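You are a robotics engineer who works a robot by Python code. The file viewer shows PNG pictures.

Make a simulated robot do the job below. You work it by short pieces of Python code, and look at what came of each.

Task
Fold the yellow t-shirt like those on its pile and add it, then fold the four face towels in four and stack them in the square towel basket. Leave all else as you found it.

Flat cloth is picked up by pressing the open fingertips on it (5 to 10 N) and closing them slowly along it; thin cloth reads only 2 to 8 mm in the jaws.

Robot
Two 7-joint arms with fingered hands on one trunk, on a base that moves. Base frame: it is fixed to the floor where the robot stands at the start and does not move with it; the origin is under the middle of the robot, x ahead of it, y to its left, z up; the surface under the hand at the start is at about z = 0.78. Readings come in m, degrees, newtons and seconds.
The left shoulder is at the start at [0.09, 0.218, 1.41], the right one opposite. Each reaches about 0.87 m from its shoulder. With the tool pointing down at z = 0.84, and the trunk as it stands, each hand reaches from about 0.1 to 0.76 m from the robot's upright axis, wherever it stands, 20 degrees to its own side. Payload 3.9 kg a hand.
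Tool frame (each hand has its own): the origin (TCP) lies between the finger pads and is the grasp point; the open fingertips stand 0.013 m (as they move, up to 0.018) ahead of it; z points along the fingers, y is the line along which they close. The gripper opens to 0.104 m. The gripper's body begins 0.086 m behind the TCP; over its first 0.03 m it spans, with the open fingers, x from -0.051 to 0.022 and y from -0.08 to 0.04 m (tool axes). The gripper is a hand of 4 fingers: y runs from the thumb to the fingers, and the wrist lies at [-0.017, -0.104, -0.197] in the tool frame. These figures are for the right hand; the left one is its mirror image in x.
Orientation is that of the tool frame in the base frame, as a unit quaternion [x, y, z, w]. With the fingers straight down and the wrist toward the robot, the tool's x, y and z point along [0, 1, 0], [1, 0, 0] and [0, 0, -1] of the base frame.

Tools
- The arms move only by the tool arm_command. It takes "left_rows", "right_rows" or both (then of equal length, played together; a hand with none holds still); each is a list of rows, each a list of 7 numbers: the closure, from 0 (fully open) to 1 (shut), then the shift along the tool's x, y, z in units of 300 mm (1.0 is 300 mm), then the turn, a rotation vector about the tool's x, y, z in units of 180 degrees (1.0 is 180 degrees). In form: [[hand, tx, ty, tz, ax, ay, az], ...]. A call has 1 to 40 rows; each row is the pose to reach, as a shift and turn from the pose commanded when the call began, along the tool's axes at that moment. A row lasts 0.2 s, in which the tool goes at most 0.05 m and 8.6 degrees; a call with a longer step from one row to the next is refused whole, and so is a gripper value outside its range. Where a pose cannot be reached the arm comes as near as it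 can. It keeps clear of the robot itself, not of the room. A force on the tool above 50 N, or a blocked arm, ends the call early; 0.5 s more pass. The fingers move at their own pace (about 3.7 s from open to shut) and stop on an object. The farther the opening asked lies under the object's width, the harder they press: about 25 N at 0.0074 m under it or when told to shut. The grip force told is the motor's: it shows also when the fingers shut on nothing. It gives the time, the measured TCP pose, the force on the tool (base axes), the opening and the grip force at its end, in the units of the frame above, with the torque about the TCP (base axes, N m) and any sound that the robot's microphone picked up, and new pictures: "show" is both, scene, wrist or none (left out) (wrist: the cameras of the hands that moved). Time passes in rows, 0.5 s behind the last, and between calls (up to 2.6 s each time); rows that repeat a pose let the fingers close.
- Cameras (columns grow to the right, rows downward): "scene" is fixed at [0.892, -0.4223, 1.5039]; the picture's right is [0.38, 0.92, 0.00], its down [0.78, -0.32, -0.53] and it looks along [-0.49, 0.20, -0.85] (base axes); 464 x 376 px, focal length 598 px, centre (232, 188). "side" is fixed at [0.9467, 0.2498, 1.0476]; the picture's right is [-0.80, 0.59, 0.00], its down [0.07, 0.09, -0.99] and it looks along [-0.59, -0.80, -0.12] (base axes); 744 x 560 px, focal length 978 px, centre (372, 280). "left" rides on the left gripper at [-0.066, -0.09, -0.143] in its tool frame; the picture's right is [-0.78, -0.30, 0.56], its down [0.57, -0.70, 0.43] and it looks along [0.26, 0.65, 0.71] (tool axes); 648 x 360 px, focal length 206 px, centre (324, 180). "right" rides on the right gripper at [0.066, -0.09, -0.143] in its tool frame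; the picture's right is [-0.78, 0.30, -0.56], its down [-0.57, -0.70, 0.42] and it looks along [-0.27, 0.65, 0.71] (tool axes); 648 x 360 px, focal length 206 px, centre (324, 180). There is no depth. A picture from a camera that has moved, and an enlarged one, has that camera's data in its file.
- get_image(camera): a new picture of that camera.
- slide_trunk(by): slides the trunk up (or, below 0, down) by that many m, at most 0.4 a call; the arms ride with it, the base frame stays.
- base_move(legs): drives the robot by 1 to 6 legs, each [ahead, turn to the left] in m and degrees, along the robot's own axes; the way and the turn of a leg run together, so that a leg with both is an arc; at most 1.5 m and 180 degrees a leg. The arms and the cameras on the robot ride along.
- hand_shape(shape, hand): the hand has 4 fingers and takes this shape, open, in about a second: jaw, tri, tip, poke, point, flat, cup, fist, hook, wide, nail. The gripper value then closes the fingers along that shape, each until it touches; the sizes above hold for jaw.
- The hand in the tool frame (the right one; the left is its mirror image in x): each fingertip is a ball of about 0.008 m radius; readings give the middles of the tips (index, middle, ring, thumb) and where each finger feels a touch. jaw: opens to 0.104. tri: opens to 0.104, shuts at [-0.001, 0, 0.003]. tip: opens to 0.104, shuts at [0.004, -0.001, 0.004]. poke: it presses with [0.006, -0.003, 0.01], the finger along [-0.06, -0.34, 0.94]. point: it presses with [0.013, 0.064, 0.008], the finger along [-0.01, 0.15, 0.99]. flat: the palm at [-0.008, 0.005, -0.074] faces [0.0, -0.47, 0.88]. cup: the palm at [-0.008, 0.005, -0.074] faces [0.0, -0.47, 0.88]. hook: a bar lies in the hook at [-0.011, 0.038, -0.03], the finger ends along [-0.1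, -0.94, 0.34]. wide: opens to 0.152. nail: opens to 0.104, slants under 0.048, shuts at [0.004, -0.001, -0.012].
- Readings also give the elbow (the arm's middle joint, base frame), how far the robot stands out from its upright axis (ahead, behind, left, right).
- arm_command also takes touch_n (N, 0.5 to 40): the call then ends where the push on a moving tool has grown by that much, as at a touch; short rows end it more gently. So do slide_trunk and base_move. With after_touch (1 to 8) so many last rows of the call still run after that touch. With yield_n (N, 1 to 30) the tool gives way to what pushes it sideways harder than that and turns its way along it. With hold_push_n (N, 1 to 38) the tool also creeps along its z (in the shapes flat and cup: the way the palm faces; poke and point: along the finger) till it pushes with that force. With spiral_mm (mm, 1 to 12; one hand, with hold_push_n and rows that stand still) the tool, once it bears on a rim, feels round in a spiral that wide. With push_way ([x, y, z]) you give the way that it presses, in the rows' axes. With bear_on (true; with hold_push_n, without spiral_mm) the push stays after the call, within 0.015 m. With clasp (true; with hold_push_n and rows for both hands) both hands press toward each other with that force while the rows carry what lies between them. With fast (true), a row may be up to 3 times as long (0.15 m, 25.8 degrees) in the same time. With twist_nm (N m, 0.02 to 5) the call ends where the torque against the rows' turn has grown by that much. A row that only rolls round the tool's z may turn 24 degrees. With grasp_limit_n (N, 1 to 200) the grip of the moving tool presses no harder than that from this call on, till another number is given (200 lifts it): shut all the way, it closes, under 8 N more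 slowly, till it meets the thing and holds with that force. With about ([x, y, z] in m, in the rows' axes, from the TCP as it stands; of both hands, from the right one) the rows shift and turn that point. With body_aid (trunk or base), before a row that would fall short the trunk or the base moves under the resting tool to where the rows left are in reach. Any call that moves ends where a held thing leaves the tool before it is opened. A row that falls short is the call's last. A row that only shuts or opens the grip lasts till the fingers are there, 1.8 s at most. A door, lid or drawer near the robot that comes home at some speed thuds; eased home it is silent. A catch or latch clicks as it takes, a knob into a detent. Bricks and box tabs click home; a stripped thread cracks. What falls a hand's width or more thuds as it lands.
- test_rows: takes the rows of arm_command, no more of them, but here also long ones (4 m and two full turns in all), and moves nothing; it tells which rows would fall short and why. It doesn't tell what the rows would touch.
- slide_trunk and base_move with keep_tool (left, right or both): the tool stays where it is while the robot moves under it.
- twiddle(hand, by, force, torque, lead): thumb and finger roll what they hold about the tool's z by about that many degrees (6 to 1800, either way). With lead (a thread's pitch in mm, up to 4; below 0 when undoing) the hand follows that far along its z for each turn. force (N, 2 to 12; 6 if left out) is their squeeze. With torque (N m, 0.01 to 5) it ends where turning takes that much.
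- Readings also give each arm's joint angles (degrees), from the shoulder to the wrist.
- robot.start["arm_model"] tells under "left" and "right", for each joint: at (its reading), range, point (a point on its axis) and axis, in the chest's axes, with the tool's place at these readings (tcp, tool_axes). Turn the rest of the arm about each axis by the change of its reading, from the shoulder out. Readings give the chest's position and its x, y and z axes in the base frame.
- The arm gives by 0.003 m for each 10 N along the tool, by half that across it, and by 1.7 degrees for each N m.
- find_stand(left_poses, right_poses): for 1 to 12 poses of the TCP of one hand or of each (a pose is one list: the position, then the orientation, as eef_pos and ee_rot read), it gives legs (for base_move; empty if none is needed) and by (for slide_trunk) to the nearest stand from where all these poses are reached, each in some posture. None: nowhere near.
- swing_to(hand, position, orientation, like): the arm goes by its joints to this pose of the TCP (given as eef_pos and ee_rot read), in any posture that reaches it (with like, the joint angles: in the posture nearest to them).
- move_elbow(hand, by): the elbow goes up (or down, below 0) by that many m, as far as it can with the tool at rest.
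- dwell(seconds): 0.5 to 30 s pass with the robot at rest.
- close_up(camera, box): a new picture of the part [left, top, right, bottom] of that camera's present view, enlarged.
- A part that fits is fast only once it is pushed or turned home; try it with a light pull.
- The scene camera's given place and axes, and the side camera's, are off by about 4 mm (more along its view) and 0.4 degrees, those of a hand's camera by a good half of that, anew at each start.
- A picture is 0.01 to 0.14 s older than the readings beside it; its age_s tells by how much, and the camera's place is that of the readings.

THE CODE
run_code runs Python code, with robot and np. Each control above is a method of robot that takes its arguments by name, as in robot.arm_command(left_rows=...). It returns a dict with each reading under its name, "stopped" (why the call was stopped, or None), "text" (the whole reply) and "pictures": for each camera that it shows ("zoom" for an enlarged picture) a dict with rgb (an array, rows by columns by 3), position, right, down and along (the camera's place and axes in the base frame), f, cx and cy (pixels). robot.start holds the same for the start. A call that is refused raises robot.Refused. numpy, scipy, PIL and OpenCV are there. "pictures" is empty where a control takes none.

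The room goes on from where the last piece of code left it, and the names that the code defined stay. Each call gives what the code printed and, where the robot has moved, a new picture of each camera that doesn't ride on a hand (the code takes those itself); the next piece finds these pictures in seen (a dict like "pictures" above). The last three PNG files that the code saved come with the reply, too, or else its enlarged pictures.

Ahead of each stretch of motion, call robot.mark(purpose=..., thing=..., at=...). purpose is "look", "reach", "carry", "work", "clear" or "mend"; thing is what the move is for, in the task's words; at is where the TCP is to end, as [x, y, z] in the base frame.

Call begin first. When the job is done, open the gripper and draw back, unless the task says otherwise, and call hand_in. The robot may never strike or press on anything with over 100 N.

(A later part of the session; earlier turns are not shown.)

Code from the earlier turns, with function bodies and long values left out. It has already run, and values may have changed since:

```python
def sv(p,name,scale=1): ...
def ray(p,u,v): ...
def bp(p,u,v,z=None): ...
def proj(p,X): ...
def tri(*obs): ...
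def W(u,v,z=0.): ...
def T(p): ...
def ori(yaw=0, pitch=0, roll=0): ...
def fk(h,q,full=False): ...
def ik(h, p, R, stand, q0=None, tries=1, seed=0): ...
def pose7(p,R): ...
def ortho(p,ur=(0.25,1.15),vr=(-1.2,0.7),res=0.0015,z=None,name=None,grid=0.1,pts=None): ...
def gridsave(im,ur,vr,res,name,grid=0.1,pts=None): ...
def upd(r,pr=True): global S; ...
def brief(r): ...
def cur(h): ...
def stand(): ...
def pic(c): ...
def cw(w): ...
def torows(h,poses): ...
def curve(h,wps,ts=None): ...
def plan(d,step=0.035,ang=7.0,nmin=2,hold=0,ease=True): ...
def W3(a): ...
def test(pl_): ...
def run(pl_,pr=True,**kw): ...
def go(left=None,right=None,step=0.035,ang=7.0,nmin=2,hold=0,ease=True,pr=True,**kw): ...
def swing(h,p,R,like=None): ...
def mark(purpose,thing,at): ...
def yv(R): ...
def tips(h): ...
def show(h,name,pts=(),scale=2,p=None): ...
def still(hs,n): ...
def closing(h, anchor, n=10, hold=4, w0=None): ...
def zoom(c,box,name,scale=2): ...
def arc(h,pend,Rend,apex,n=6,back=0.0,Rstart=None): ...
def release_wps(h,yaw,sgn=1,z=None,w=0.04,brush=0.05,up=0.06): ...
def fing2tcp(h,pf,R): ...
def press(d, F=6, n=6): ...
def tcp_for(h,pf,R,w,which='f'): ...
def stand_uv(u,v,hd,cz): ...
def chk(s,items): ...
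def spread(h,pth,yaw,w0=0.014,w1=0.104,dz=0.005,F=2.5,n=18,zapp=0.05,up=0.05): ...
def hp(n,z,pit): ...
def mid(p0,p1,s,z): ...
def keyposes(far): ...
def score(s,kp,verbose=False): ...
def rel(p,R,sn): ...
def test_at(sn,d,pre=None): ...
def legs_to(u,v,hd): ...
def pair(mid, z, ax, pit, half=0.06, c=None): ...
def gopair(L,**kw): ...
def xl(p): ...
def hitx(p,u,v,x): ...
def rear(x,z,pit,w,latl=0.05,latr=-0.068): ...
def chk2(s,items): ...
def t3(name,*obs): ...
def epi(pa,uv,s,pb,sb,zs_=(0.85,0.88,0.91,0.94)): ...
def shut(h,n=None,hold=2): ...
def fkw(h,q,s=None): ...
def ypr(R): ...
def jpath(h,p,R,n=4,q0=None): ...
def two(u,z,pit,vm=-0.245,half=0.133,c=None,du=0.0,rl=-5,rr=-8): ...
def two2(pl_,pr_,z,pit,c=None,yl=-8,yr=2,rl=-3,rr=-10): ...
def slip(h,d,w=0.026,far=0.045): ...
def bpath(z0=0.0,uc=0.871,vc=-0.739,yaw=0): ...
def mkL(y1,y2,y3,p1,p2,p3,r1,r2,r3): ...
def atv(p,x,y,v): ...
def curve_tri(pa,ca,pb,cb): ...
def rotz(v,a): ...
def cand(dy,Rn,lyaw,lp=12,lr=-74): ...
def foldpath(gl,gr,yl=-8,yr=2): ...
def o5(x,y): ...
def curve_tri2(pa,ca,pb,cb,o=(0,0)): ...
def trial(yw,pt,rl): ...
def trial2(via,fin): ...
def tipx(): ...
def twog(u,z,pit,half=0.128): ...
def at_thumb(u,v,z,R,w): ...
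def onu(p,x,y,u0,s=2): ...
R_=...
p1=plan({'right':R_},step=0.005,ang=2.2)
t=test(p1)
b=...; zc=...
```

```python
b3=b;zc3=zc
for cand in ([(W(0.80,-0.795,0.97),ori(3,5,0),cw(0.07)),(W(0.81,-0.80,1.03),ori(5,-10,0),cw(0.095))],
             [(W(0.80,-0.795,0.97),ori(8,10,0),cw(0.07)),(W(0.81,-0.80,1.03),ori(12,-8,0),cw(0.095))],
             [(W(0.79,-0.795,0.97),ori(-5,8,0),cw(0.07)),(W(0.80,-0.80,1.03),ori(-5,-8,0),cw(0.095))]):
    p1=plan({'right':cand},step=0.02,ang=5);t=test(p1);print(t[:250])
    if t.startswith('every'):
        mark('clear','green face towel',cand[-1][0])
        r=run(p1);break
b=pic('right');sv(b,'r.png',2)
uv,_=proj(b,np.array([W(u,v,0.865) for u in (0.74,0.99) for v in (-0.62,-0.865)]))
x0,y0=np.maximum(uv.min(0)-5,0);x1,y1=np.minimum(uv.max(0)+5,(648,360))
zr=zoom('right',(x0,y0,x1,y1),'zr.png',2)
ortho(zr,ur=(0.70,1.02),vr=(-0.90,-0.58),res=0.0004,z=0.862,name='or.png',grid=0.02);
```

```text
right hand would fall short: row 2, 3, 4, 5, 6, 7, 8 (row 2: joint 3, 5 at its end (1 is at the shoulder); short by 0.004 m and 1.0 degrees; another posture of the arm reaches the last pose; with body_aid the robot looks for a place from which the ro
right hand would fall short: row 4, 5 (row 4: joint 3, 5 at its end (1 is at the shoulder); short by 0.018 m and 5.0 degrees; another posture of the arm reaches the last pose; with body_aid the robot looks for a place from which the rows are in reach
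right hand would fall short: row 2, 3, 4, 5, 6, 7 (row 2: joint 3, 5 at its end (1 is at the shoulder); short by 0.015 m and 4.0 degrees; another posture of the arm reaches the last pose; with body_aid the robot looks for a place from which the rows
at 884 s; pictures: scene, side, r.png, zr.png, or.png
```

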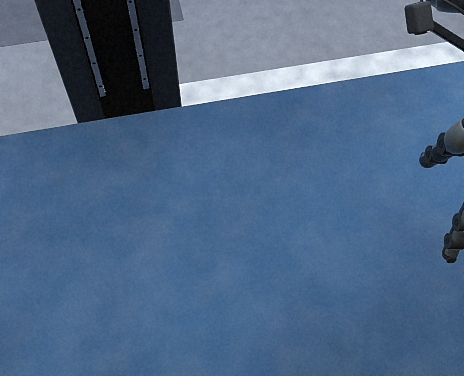

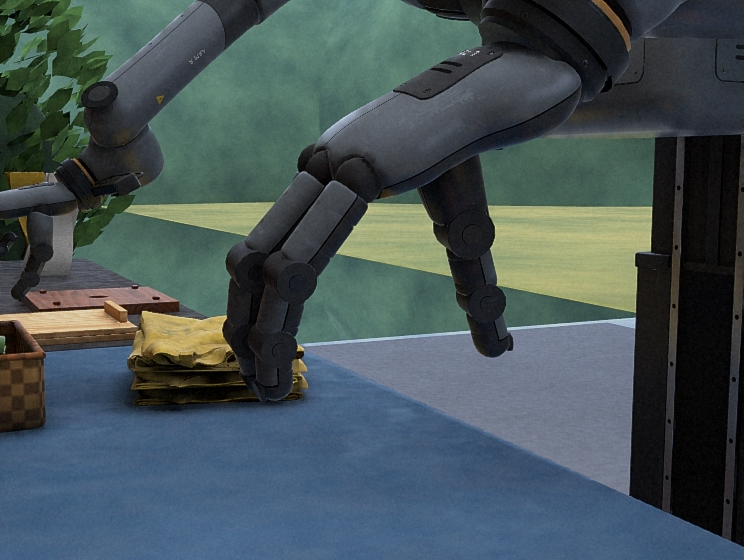

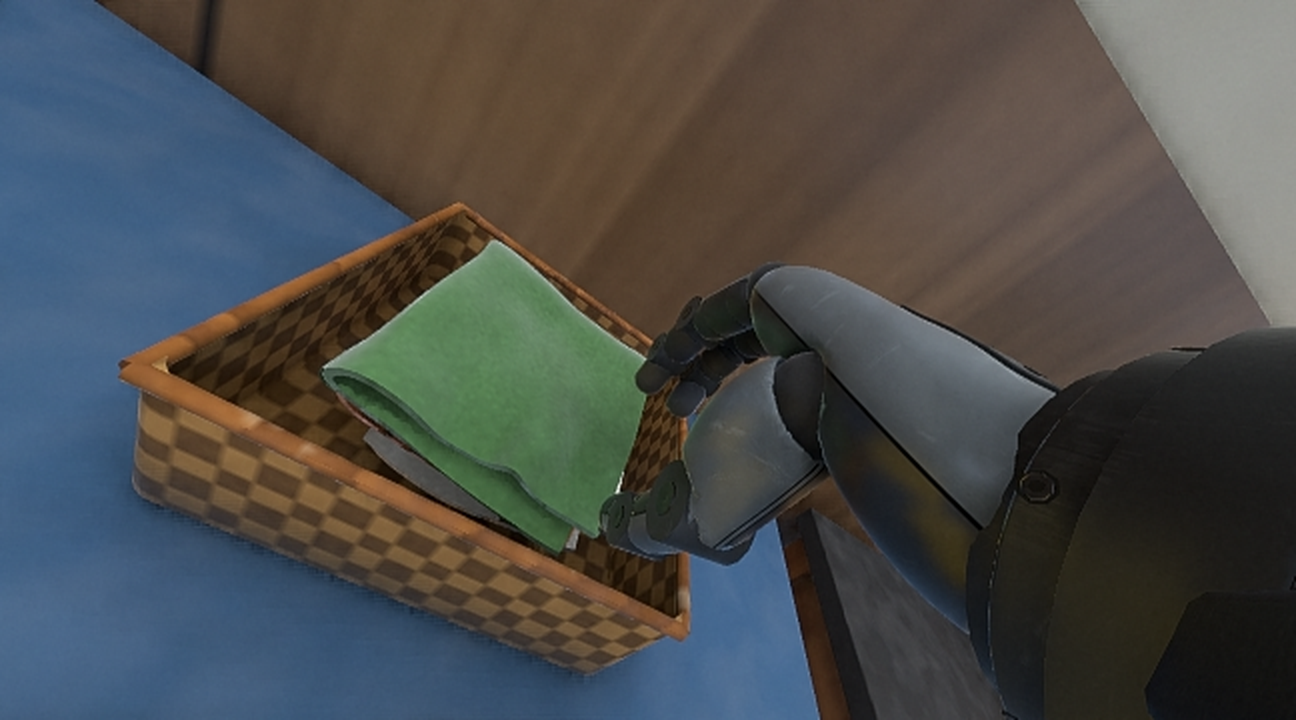

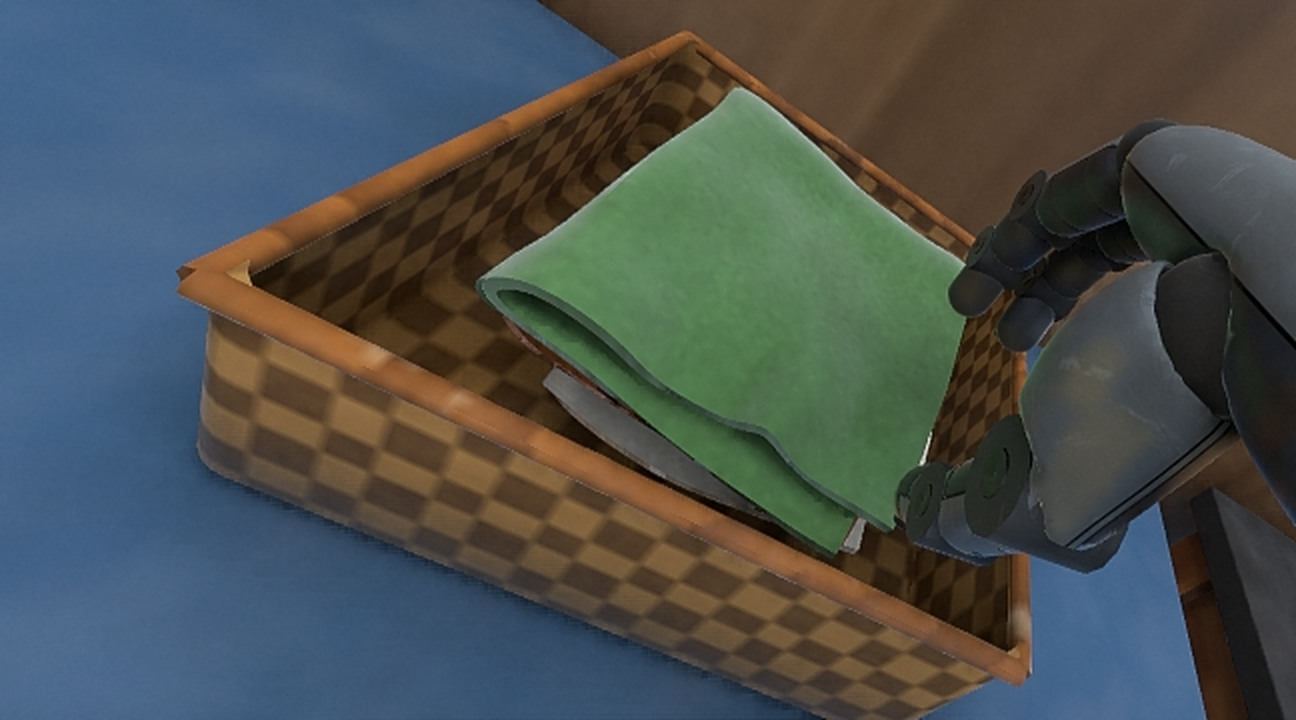

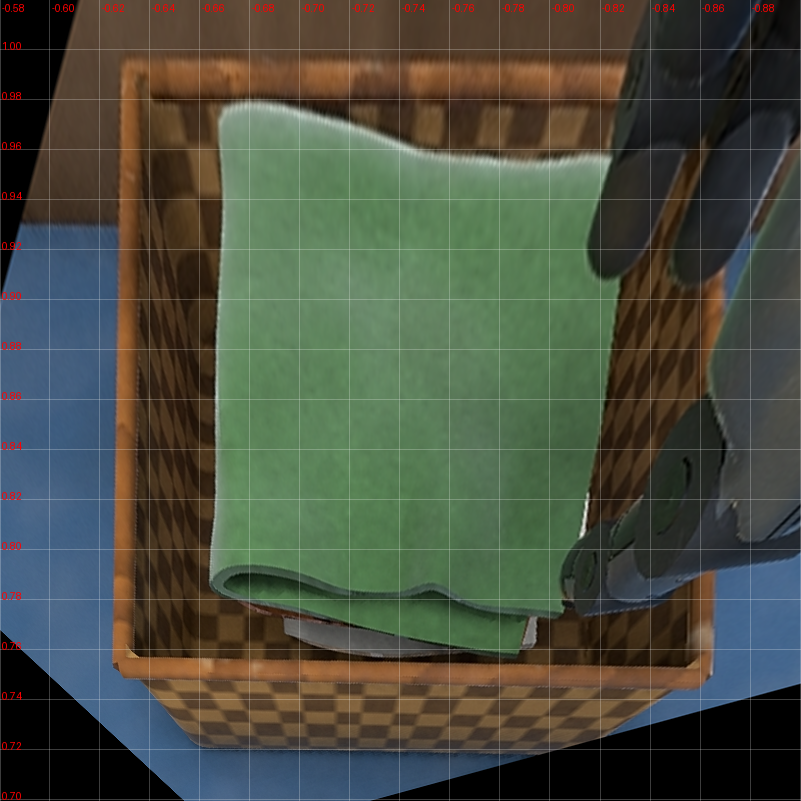

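```python
cands=[[(W(0.79,-0.785,0.98),ori(6,20,0),cw(0.075)),(W(0.785,-0.77,1.06),ori(15,18,0),cw(0.104))],
       [(W(0.795,-0.79,0.98),ori(10,18,0),cw(0.075)),(W(0.80,-0.78,1.06),ori(25,10,0),cw(0.104))],
       [(W(0.783,-0.785,0.98),ori(0,24,0),cw(0.075)),(W(0.77,-0.77,1.06),ori(5,26,0),cw(0.104))],
       [(W(0.80,-0.79,0.98),ori(10,18,-6),cw(0.075)),(W(0.80,-0.78,1.06),ori(20,8,-12),cw(0.104))]]
ok=[]
for cand in cands:
    p1=plan({'right':cand},step=0.016,ang=5);t=test(p1);print(len(p1['right']),t.split('\n')[0][:150]);ok.append(t.startswith('every'))
```

```text
10 right hand would fall short: row 6, 7, 8, 9 (row 6: joint 3, 5 at its end (1 is at the shoulder); short by 0.017 m and 2.0 degrees; another posture of
10 every row is in reach
10 right hand would fall short: row 5, 6, 7, 8, 9, 10 (row 5: joint 3, 5 at its end (1 is at the shoulder); short by 0.007 m and 0.0 degrees; another pos
10 right hand would fall short: row 5, 6, 7, 8, 9, 10 (row 5: joint 3, 5 at its end (1 is at the shoulder); short by 0.014 m and 3.0 degrees; another pos
at 884 s; pictures: scene, side
```

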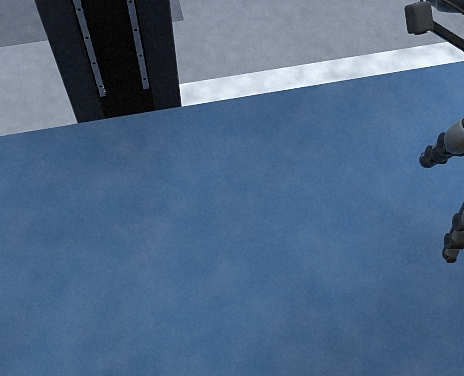

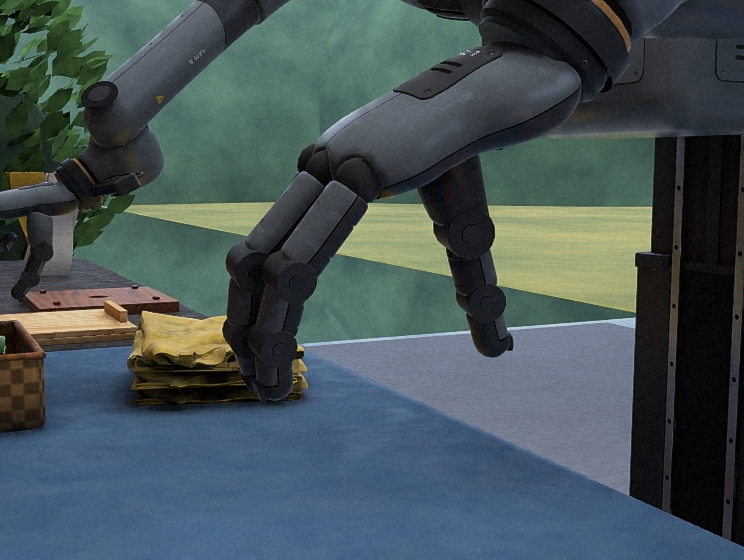

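```python
cand=cands[1];p1=plan({'right':cand},step=0.016,ang=5)
mark('clear','green face towel',cand[-1][0])
r=run(p1)
b=pic('right');sv(b,'r.png',2)
uv,_=proj(b,np.array([W(u,v,0.865) for u in (0.74,0.99) for v in (-0.62,-0.865)]))
x0,y0=np.maximum(uv.min(0)-5,0);x1,y1=np.minimum(uv.max(0)+5,(648,360))
zr=zoom('right',(x0,y0,x1,y1),'zr.png',2)
ortho(zr,ur=(0.70,1.02),vr=(-0.90,-0.58),res=0.0004,z=0.862,name='or.png',grid=0.02);
```

```text
t=886.8 stop=None
 l uvz=[0.6913 0.0248 0.9703] F=[-0.5 -0.1  0. ] w=0.0976 g=0.0 q=[-18  68   3 134  54 -57  35]
 r uvz=[ 0.7998 -0.7801  1.0601] F=[-0.1 -0.3  0.3] w=0.0976 g=0.1 q=[  99  105 -113   95  137  -33  -42]
at 887 s; pictures: scene, side, r.png, zr.png, or.png
```

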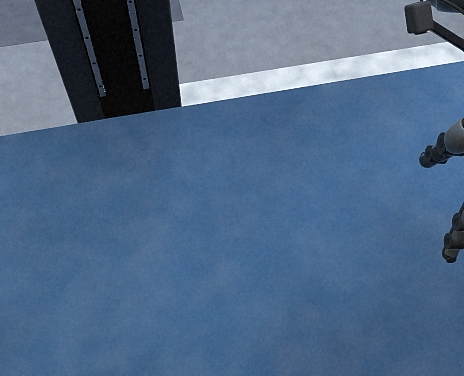

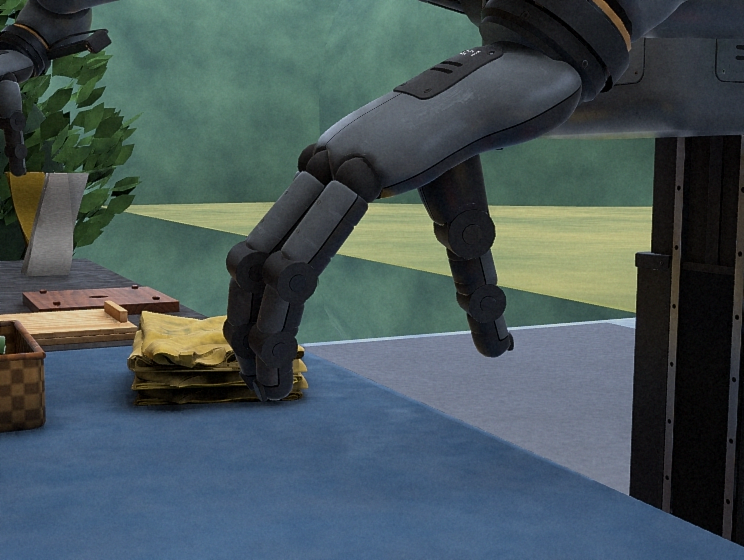

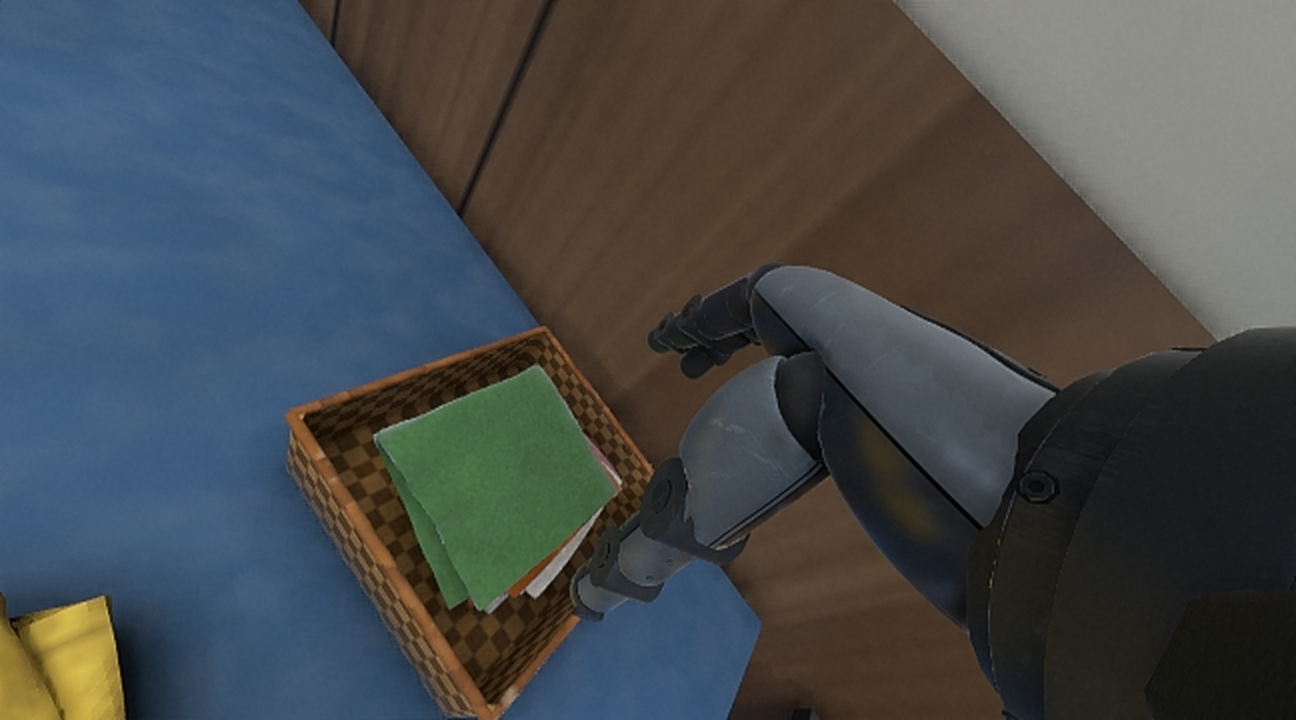

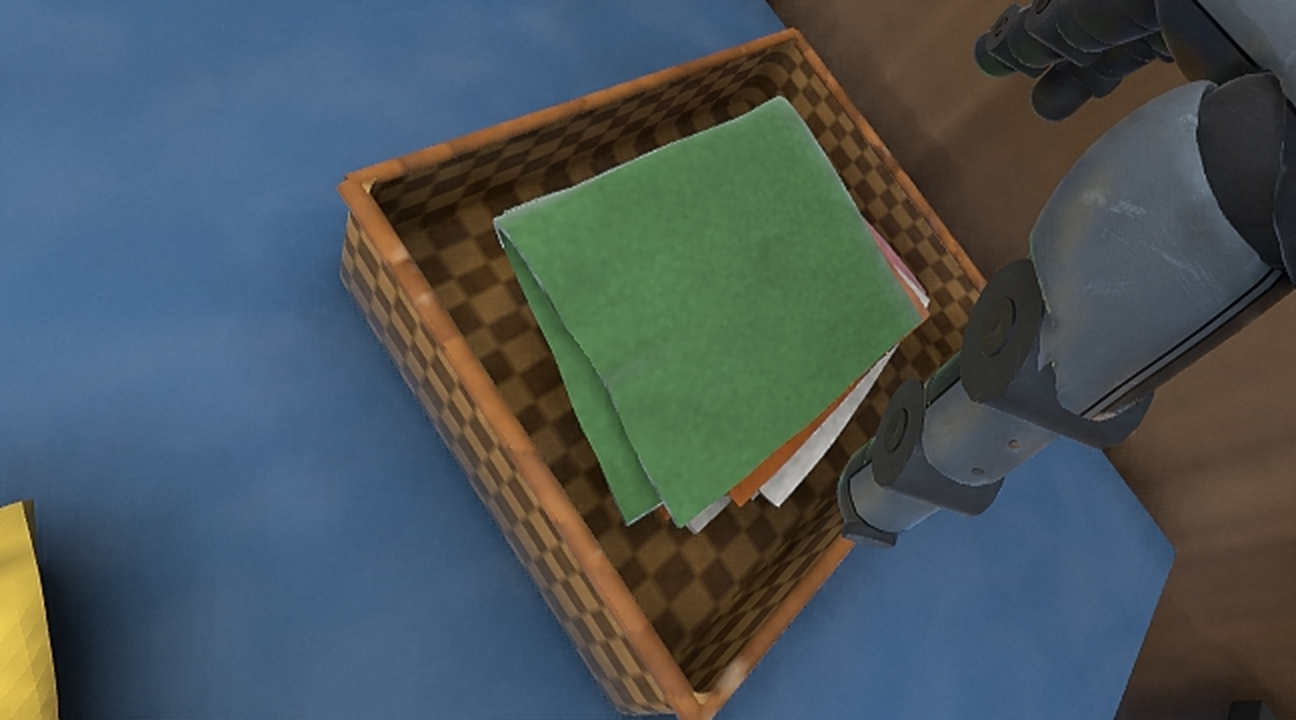

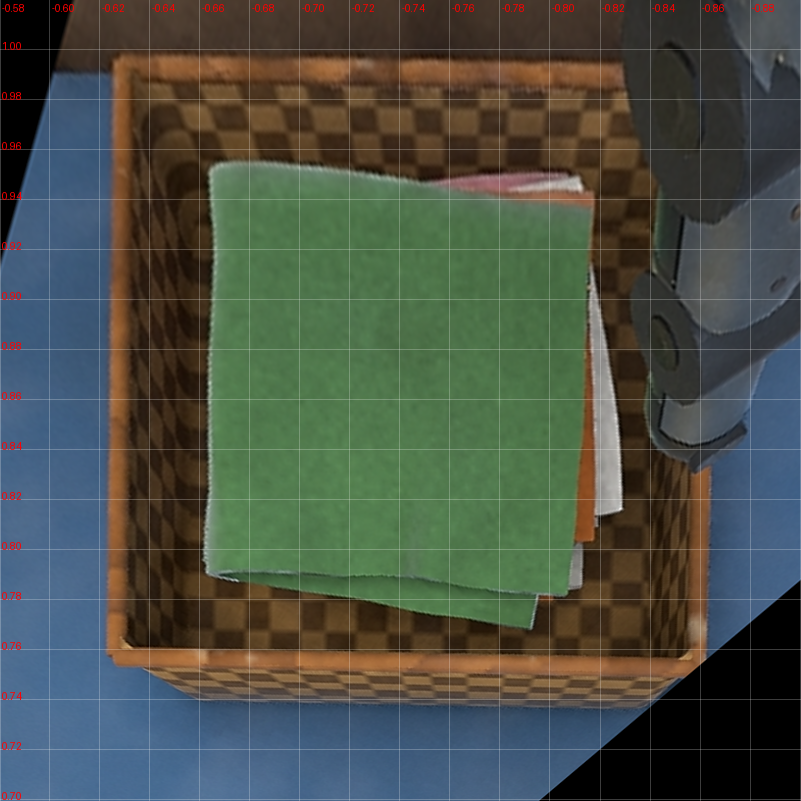

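```python
mark('clear','square towel basket',W(0.64,-0.78,1.06))
r=robot.base_move(legs=[[-0.16,0]]);upd(r)
b=pic('right');sv(b,'r.png',2)
ortho(b,ur=(0.36,1.02),vr=(-0.98,-0.52),res=0.0008,z=0.852,name='or.png',grid=0.05);
zd=zoom('side',(0,270,330,440),'zd.png',1.5)
```

```text
t=888.8 stop=None
 l uvz=[0.5386 0.0228 0.969 ] F=[-0.2  0.  -0.4] w=0.0976 g=0.1 q=[-18  68   3 134  54 -57  35]
 r uvz=[ 0.6447 -0.7823  1.0582] F=[-0.1 -0.2  0.1] w=0.1040 g=0.1 q=[  99  105 -113   95  137  -33  -42]
at 889 s; pictures: scene, side, r.png, or.png, zd.png
```

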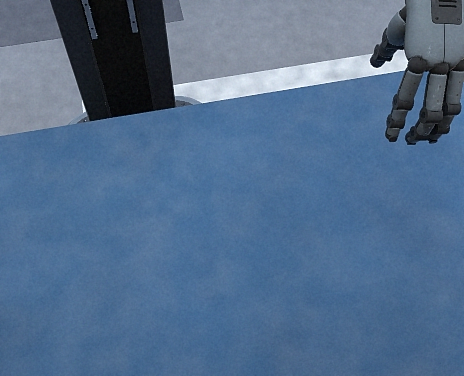

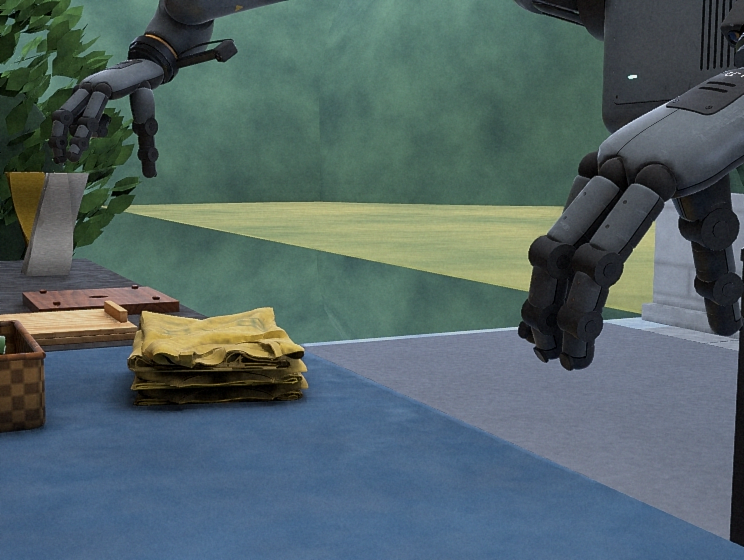

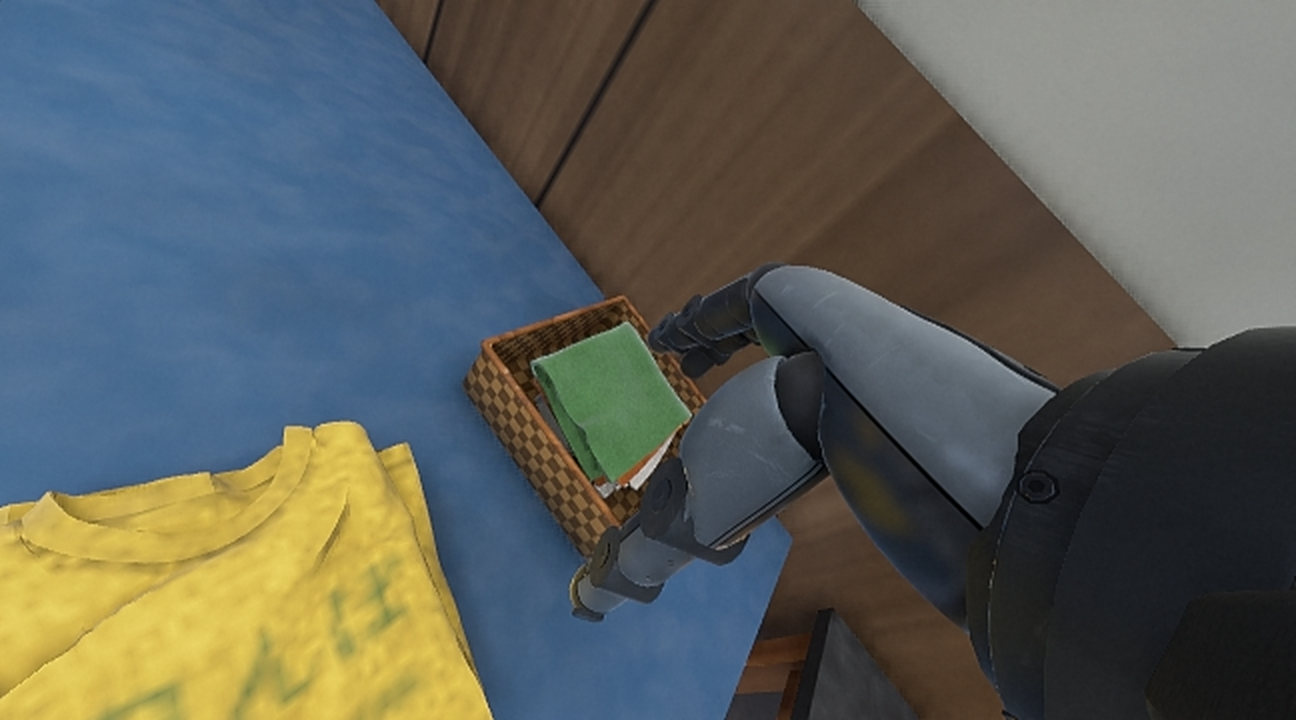

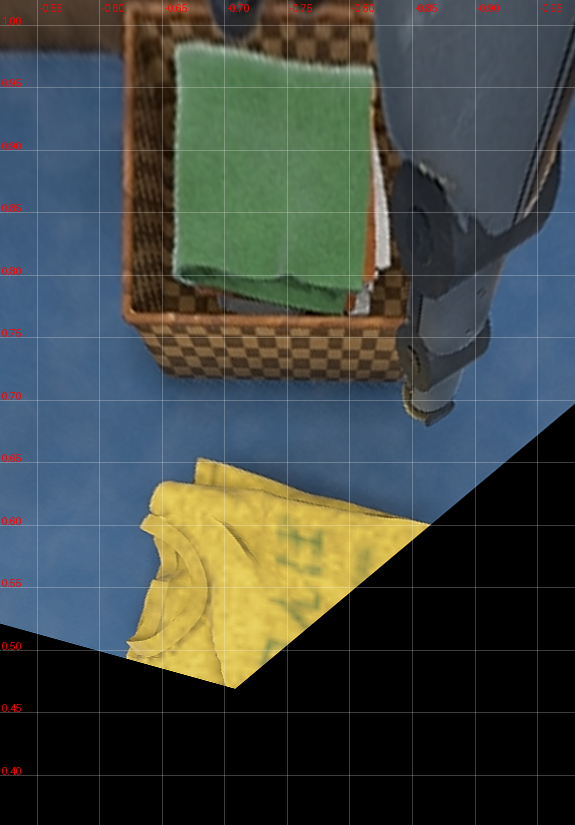

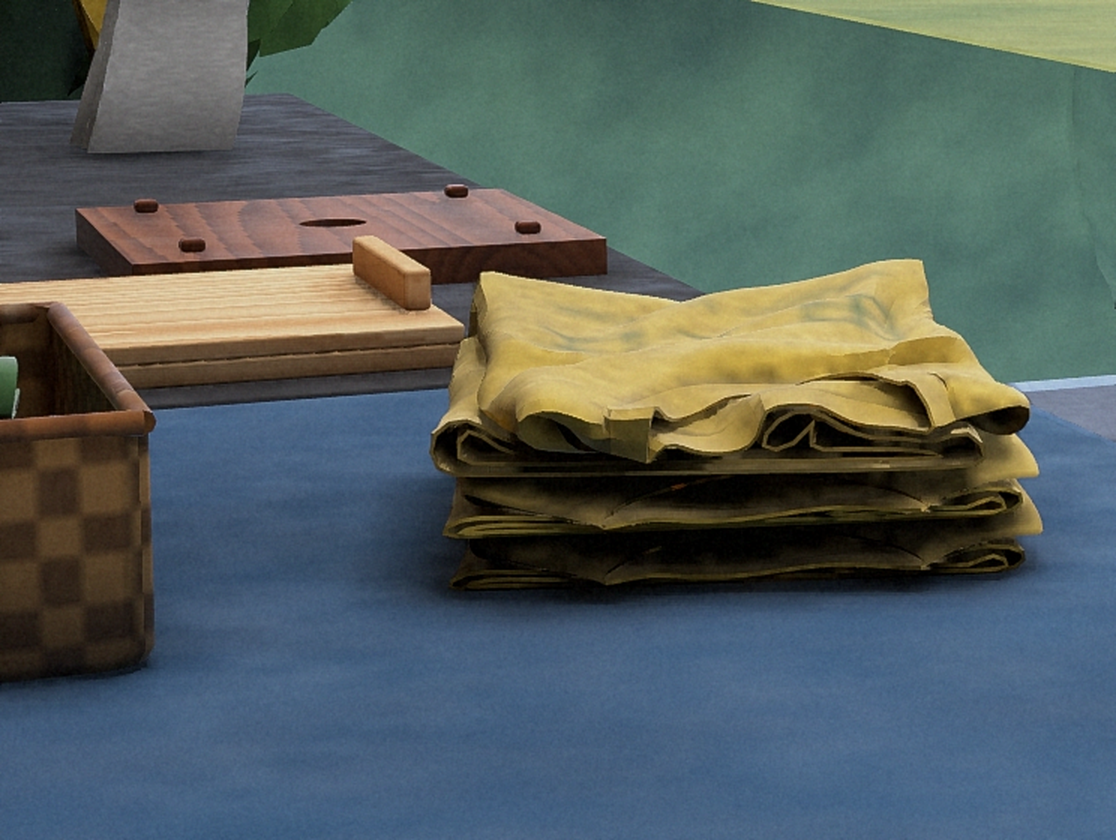

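Request:
hand_in()

```text
Handed in.
```

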